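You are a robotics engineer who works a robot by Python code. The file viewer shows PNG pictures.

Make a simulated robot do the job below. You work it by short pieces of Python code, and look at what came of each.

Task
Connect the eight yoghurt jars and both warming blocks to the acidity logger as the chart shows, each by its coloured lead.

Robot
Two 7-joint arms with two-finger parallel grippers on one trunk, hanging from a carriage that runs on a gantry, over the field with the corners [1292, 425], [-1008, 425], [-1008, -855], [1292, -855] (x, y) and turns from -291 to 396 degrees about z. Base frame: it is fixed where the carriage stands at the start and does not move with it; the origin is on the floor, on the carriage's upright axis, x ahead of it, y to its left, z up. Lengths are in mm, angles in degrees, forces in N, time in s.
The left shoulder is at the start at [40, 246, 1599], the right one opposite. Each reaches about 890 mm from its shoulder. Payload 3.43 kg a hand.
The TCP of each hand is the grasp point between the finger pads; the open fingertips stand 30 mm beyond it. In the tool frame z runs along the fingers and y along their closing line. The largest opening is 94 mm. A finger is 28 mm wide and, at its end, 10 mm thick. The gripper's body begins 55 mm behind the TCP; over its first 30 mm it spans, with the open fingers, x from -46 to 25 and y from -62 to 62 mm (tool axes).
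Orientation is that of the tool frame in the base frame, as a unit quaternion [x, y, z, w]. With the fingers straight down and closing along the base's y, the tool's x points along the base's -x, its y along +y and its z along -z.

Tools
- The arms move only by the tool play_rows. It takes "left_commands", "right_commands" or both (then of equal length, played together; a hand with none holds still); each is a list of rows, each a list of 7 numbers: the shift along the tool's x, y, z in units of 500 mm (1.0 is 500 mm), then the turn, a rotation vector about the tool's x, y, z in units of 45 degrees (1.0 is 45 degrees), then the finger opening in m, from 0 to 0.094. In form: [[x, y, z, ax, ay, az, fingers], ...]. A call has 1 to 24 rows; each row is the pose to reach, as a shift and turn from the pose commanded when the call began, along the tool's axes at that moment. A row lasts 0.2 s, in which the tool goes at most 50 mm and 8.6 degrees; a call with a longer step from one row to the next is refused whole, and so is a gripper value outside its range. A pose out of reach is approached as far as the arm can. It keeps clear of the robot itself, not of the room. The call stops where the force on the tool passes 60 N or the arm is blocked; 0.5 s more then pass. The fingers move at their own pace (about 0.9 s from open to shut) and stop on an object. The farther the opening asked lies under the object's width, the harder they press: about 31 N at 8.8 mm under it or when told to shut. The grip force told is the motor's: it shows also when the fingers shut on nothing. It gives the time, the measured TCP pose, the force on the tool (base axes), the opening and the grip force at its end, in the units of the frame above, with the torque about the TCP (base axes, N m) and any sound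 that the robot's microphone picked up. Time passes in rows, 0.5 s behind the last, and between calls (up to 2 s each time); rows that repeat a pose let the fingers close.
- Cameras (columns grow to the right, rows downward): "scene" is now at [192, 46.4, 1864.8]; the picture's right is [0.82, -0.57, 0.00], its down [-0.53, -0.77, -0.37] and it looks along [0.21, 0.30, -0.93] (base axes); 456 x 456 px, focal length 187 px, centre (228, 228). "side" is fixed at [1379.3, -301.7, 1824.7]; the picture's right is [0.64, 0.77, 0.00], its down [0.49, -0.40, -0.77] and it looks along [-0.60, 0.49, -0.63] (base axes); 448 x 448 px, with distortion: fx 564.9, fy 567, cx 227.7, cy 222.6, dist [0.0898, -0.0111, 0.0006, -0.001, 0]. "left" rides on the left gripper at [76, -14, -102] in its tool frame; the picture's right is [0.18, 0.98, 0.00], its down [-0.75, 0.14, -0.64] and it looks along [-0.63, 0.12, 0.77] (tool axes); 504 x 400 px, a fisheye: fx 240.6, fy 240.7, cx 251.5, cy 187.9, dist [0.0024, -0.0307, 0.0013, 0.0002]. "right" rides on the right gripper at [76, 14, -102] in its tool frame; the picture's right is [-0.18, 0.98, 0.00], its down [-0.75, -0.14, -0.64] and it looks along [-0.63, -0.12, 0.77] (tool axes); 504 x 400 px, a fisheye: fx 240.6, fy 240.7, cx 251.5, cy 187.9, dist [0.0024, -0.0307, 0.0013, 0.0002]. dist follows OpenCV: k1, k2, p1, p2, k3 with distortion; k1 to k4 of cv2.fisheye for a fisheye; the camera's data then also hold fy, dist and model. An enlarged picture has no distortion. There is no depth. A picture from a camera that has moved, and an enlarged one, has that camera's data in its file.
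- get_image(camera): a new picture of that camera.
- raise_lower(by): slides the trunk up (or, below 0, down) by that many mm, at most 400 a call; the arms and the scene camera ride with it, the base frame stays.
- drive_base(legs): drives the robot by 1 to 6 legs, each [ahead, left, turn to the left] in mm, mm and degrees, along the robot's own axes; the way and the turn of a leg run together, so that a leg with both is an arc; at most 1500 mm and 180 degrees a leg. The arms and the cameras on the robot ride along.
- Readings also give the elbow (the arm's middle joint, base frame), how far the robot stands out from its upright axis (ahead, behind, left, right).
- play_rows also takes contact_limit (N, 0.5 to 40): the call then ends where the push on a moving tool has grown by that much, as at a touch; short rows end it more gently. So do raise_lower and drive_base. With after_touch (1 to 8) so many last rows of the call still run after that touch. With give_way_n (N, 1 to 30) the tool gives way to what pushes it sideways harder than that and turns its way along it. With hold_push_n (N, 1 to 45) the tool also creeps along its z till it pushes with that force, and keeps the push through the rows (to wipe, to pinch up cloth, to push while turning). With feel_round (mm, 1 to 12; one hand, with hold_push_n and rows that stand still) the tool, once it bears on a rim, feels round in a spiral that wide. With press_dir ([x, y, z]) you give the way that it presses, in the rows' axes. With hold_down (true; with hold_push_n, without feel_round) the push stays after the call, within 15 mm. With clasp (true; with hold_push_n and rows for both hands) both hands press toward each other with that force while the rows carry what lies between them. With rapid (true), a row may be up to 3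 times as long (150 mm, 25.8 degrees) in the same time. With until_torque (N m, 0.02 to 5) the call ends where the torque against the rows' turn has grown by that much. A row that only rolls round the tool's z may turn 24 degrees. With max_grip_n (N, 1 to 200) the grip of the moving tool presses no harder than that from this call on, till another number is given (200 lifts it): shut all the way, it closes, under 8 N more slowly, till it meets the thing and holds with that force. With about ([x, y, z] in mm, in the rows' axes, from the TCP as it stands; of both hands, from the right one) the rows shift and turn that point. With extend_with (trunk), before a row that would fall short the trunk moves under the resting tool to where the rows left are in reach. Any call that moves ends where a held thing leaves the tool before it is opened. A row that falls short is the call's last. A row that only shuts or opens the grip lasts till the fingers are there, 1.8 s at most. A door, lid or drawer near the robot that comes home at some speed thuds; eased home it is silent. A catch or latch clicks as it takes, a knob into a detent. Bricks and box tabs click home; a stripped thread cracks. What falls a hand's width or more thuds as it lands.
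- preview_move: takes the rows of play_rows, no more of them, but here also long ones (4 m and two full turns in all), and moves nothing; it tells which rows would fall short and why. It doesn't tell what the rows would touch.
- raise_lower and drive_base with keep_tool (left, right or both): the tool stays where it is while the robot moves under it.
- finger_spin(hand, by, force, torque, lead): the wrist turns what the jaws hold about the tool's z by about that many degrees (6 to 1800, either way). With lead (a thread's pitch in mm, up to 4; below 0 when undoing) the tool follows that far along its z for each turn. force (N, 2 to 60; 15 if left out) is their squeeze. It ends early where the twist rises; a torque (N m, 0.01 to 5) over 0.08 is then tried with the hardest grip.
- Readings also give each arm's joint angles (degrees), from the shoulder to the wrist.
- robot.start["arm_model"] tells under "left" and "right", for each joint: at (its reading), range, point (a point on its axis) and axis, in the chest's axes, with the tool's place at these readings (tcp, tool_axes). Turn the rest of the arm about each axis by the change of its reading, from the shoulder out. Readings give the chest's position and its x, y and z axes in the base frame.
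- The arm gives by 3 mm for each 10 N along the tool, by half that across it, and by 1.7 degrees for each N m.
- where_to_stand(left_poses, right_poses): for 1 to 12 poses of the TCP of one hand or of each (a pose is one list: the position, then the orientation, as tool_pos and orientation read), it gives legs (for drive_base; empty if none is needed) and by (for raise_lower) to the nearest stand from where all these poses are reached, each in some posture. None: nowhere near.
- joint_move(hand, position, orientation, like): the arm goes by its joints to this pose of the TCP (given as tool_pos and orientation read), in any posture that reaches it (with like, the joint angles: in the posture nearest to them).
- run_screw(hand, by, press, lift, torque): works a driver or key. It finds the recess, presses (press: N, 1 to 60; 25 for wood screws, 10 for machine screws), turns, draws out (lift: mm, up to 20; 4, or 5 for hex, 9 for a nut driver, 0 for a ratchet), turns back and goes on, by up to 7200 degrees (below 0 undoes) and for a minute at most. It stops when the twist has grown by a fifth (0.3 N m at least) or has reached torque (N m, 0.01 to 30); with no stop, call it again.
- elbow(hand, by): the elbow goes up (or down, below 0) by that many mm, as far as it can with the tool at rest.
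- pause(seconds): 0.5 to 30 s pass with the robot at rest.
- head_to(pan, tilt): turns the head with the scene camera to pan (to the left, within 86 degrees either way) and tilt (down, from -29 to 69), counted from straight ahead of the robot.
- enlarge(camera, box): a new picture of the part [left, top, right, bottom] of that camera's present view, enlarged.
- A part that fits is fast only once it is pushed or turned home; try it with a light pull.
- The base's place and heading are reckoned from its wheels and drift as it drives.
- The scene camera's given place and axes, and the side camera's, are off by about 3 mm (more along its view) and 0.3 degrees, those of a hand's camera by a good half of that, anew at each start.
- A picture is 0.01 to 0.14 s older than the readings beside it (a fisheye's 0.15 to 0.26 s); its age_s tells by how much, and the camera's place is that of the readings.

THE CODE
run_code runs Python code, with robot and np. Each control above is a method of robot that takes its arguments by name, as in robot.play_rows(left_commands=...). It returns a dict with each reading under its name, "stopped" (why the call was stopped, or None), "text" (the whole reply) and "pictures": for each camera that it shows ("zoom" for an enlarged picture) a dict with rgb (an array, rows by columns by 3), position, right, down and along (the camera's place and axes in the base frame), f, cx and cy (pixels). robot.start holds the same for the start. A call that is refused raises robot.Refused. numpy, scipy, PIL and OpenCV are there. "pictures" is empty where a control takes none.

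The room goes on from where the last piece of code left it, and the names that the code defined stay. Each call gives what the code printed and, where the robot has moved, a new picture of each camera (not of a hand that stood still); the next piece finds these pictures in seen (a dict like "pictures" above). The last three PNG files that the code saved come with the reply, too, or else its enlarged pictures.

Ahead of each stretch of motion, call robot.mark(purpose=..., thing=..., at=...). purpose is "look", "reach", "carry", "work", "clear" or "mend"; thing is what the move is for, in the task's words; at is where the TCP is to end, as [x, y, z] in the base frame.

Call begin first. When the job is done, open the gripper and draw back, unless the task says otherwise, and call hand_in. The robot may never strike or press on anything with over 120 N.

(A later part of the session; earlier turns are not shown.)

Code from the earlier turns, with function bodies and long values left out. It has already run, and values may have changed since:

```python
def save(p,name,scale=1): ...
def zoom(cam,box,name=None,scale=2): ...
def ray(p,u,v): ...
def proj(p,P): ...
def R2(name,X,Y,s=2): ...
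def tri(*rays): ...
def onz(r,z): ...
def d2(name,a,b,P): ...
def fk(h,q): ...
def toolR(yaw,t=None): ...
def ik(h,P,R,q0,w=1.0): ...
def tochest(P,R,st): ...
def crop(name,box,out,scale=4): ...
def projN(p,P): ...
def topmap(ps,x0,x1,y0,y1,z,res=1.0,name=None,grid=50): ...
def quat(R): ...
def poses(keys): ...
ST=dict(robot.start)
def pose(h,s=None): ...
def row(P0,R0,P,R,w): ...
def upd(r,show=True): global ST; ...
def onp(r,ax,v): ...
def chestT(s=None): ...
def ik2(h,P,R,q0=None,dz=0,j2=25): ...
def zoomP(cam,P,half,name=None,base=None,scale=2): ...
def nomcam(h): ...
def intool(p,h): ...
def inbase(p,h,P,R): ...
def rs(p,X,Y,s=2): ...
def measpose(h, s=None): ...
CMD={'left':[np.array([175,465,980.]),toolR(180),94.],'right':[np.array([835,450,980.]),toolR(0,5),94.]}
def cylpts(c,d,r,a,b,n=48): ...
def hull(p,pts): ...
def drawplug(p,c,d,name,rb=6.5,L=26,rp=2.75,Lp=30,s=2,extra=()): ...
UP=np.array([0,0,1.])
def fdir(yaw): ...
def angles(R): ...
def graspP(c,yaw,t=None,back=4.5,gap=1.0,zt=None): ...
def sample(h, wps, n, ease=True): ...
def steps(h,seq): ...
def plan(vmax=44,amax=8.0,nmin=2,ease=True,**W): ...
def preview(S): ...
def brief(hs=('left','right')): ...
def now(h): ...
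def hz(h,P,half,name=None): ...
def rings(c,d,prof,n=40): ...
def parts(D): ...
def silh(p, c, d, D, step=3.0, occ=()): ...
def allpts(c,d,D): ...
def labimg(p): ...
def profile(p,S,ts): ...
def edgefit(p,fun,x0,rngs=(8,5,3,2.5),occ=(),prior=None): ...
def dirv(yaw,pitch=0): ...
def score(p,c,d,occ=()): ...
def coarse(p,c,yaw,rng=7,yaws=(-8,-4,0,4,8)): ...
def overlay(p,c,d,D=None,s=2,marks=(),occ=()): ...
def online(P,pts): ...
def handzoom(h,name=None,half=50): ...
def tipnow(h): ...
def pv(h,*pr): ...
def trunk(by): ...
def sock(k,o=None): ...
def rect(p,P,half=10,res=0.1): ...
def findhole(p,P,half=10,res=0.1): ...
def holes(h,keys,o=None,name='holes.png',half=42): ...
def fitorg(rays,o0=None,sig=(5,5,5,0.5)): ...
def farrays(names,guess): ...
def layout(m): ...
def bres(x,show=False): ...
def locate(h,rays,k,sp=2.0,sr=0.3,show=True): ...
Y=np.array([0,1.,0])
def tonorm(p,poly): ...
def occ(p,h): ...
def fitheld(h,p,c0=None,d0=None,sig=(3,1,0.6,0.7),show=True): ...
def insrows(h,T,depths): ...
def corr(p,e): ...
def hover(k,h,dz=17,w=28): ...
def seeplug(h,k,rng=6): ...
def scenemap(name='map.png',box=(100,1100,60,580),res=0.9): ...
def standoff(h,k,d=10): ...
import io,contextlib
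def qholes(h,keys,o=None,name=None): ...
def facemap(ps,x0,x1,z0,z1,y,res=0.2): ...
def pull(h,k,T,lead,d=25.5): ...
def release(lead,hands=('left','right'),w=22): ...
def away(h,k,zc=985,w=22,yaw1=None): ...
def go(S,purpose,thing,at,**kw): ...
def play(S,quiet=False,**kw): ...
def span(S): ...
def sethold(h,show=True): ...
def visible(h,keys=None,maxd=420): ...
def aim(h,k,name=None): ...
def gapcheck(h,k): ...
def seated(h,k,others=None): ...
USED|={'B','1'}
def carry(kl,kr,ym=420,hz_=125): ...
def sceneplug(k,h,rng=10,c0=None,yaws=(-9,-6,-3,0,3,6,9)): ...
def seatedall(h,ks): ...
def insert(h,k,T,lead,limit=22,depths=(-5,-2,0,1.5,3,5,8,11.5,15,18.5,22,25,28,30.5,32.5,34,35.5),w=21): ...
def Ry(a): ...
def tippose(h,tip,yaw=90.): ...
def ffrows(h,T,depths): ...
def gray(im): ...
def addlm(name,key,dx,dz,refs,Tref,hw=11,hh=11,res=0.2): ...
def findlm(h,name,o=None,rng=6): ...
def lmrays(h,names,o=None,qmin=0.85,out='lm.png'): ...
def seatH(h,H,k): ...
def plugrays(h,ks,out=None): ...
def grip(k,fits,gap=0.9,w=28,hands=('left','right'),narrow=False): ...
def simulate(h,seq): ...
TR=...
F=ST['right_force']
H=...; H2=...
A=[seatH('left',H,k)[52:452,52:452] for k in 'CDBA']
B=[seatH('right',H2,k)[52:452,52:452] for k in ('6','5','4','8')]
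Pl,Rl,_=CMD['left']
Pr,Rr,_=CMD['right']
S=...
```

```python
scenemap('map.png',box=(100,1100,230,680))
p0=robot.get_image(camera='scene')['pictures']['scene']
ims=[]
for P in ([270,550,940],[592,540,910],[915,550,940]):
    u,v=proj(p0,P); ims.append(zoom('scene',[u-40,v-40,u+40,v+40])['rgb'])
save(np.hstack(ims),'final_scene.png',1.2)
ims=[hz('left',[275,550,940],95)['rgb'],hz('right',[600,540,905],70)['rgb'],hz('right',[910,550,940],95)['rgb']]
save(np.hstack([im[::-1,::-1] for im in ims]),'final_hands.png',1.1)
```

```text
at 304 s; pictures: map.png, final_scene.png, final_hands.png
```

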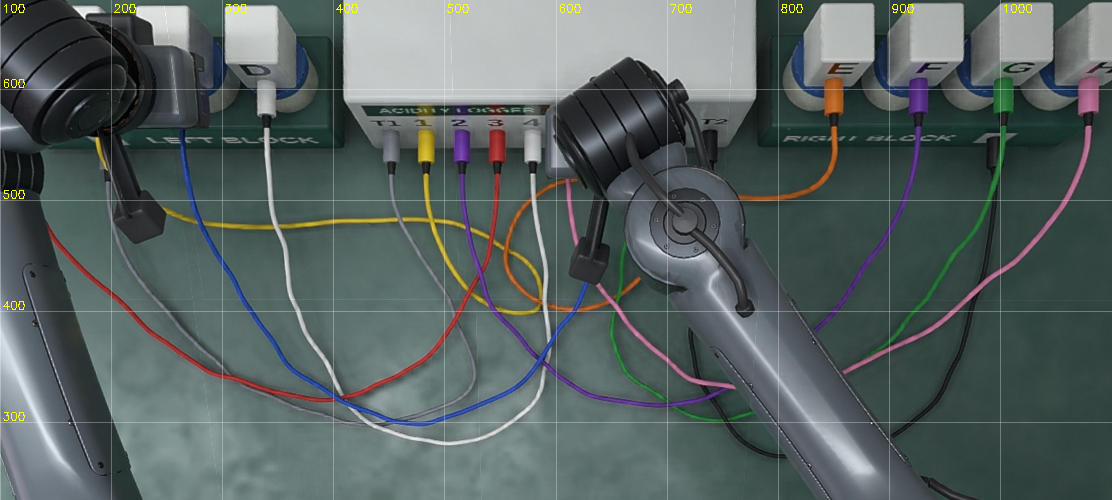

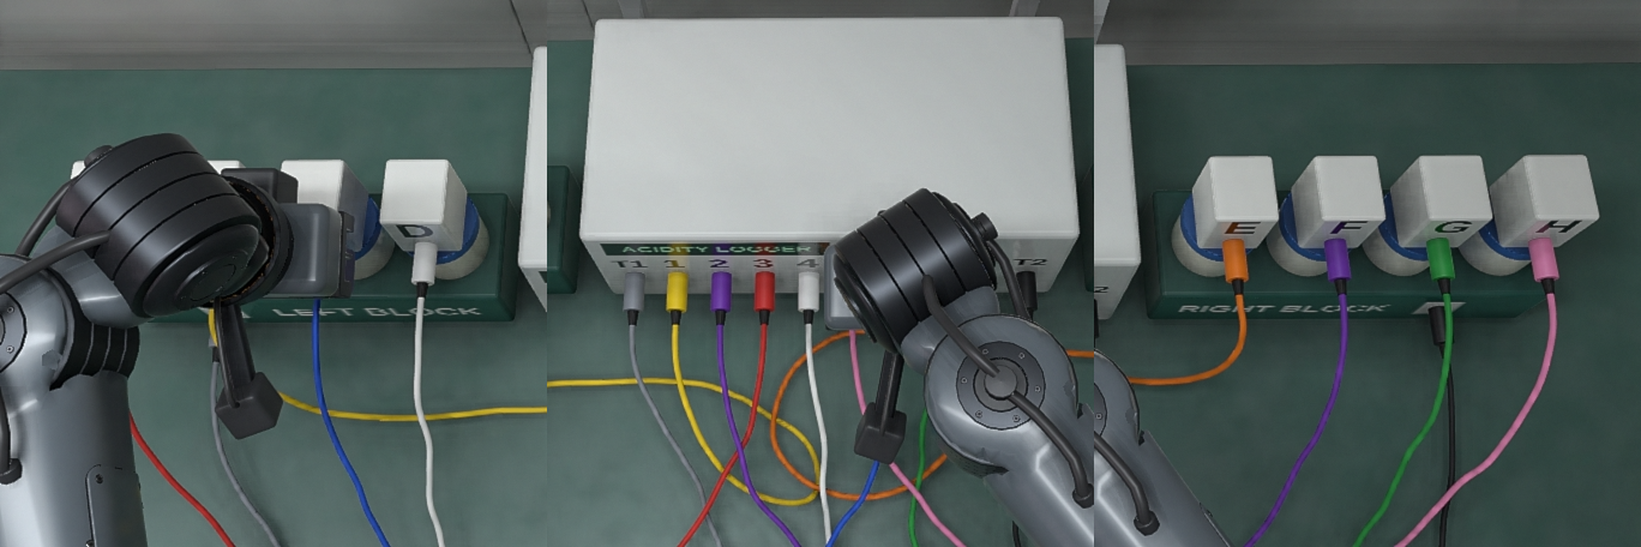

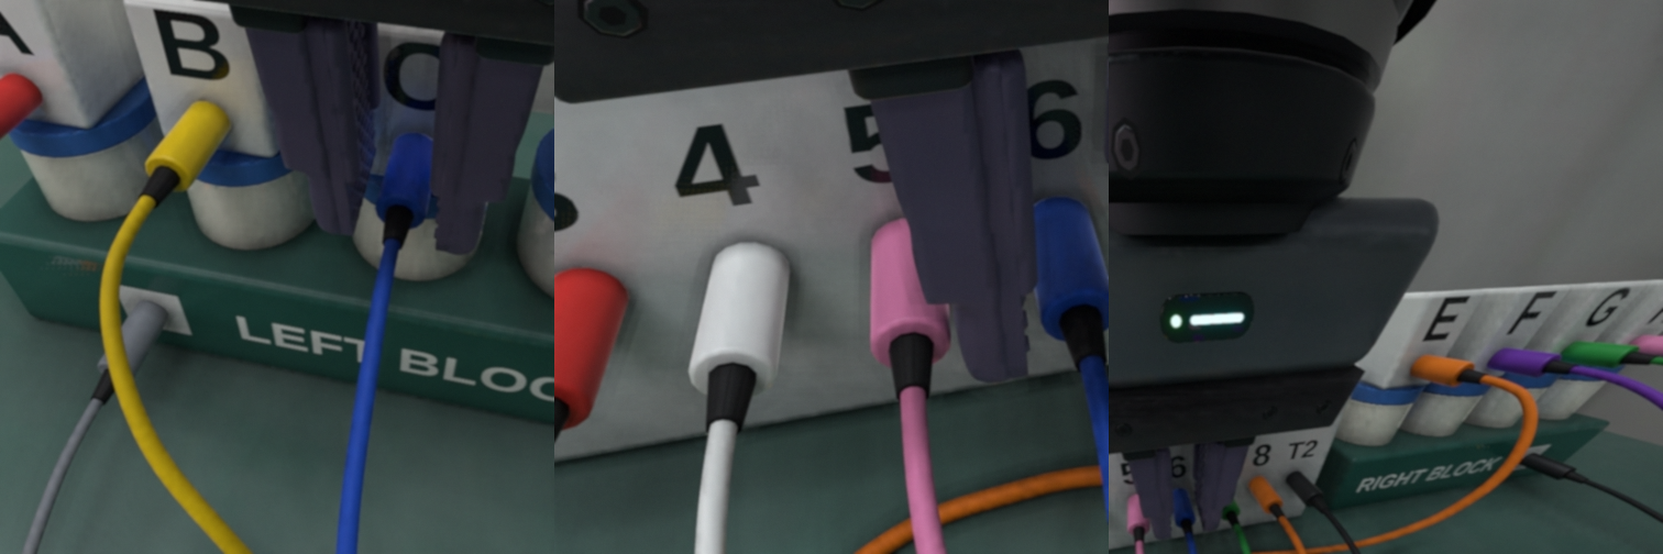

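```python
Pl,Rl,_=CMD['left']; Pr,Rr,_=CMD['right']
S=plan(vmax=36,left=[(0.25,Pl+[0,-8,30],Rl,21),(0.55,[302,485,1038],Rl,21),(1,[300,425,1040],toolR(95,16),94)],
       right=[(0.25,Pr+[0,-8,32],Rr,19.5),(0.55,[670,475,1000],Rr,19.5),(1,[800,420,1035],toolR(70,16),94)])
for h in S: simulate(h,S[h])
okm=go(S,'clear','blue lead',[300,425,1140])
if okm: trunk(100); brief()
```

```text
left end [ -5. -22.  39. 122. -74. -94.  35.] min [  -5.  -23.   22.   96.  -74. -101.   30.] max [  9.  -3.  40. 122. -66. -91.  44.]
right end [-14.  22. -25. 125.  12. -92.  39.] min [-14.   2. -36.  85.   4. -93.  31.] max [  8.  22. -25. 125.  12. -80.  39.]
10 rows: every row is in reach
left: cmd [ 300.  425. 1040.] read-cmd [ 0.8 -1.3  0.9] rot [ 0.45 -0.04  0.07] F [-0.3, 0.2, 0.4] T [-0.01, -0.03, 0.0] w 93.7 g 0.0 q [-19, -10, 17, 126, -18, -89, 3]
right: cmd [ 800.  420. 1035.] read-cmd [ 0.7 -1.   0.2] rot [ 0.17 -0.04  0.18] F [-0.1, -1.0, -0.1] T [-0.02, -0.03, 0.01] w 93.6 g 0.0 q [-14, 22, -25, 125, 12, -92, 39]
left: cmd [ 300.  425. 1140.] read-cmd [ 0.6 -0.2  0.1] rot [ 0.27 -0.06  0.15] F [-0.1, -0.1, 0.8] T [-0.02, -0.01, -0.01] w 93.7 g 0.0 q [-19, -10, 16, 126, -15, -89, 2]
right: cmd [ 800.  420. 1135.] read-cmd [-0.1 -0.1  0.9] rot [ 0.17 -0.04  0.18] F [0.6, 0.0, -0.6] T [0.0, 0.01, 0.01] w 93.6 g 0.0 q [-14, 21, -24, 125, 9, -92, 41]
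at 310 s; pictures: scene, right, left, side
```

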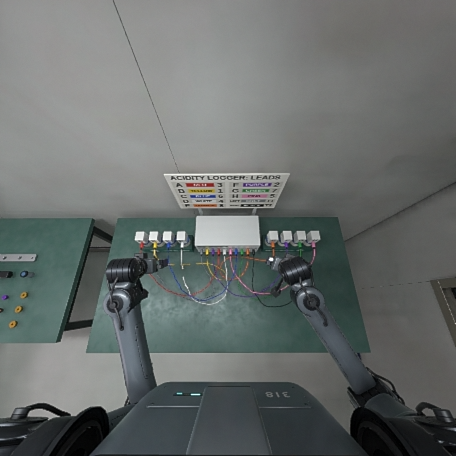

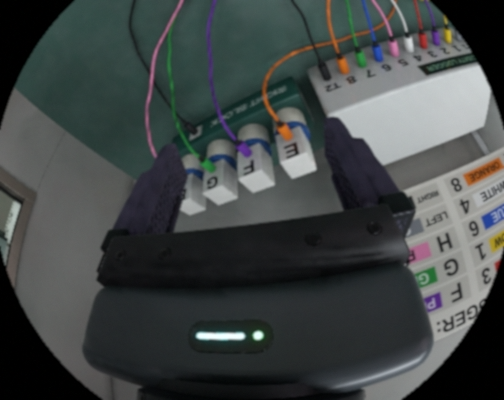

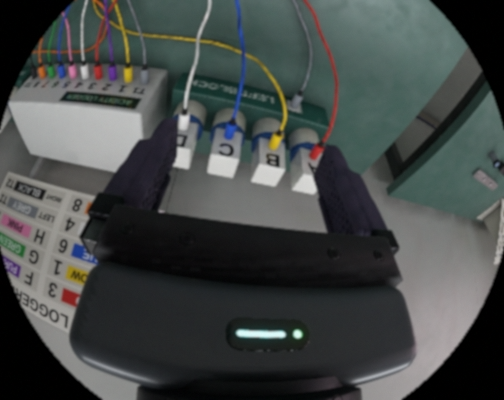

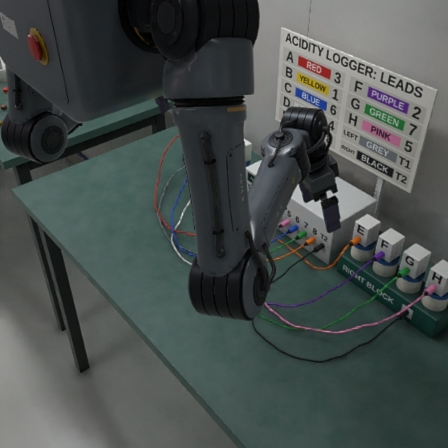

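```python
p0=robot.get_image(camera='scene')['pictures']['scene']
ims=[]
for P in ([270,550,940],[592,540,910],[915,550,940]):
    u,v=proj(p0,P); ims.append(zoom('scene',[u-38,v-38,u+38,v+38])['rgb'])
save(np.hstack(ims),'final_scene.png',1.25)
u,v=proj(p0,[592,716,1150]); c=zoom('scene',[u-66,v-66,u+66,v+66]); save(c['rgb'][130:330],'final_chart.png',2)
ims=[hz('left',[275,550,940],85)['rgb'],hz('right',[600,540,905],70)['rgb'],hz('right',[910,550,940],75)['rgb']]
save(np.hstack([im[::-1,::-1] for im in ims]),'final_hands.png',1.1)
```

```text
at 310 s; pictures: final_scene.png, final_chart.png, final_hands.png
```

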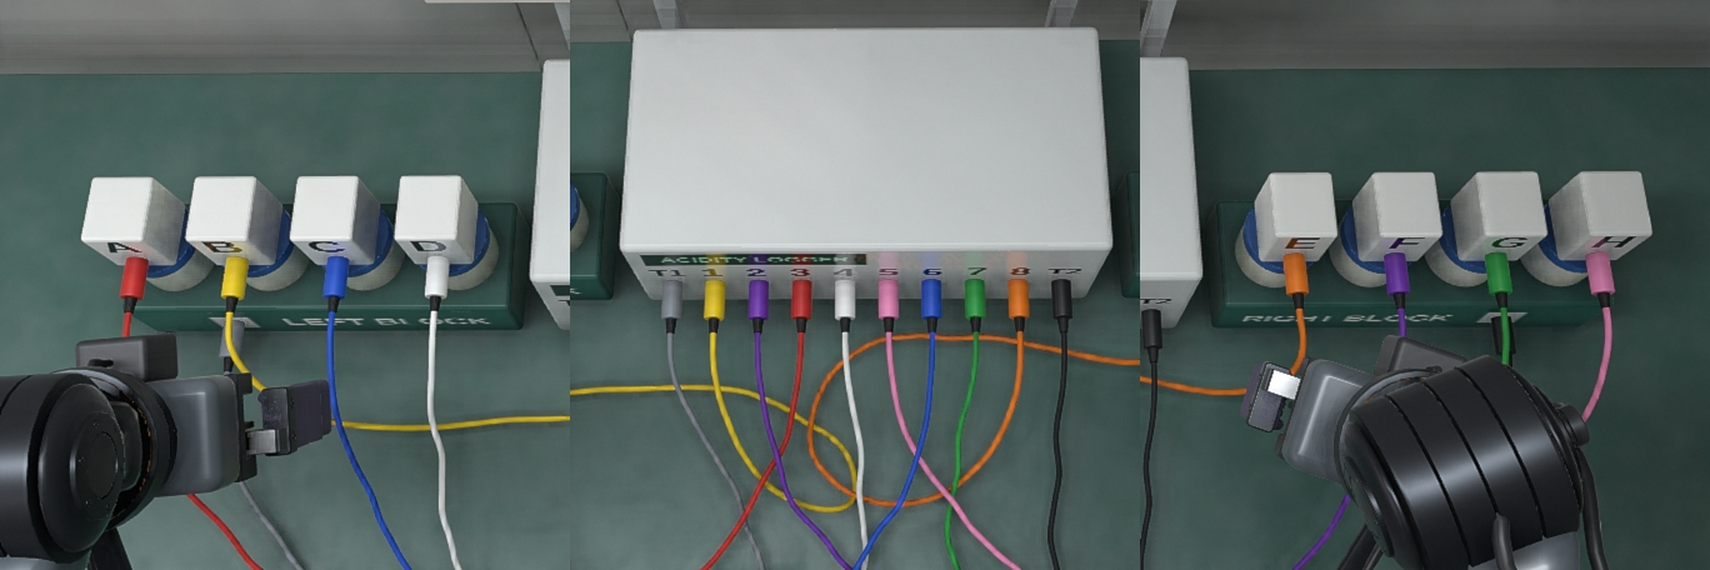

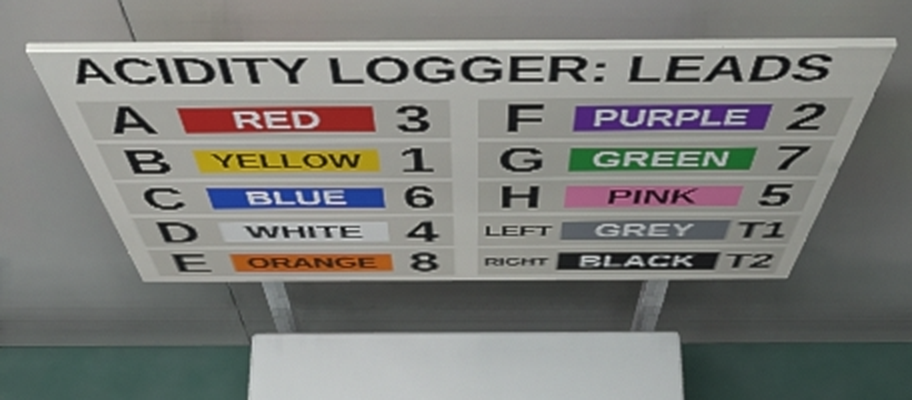

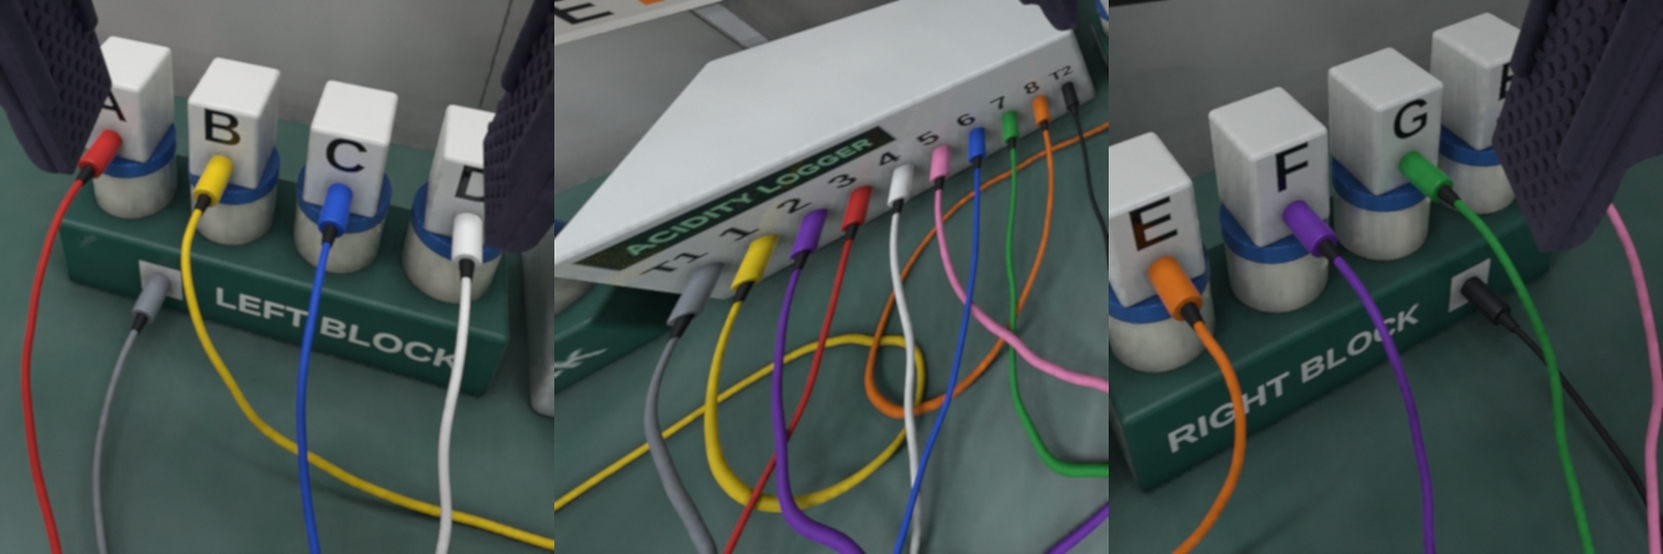

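Request:
hand_in()

```text
Handed in.
```

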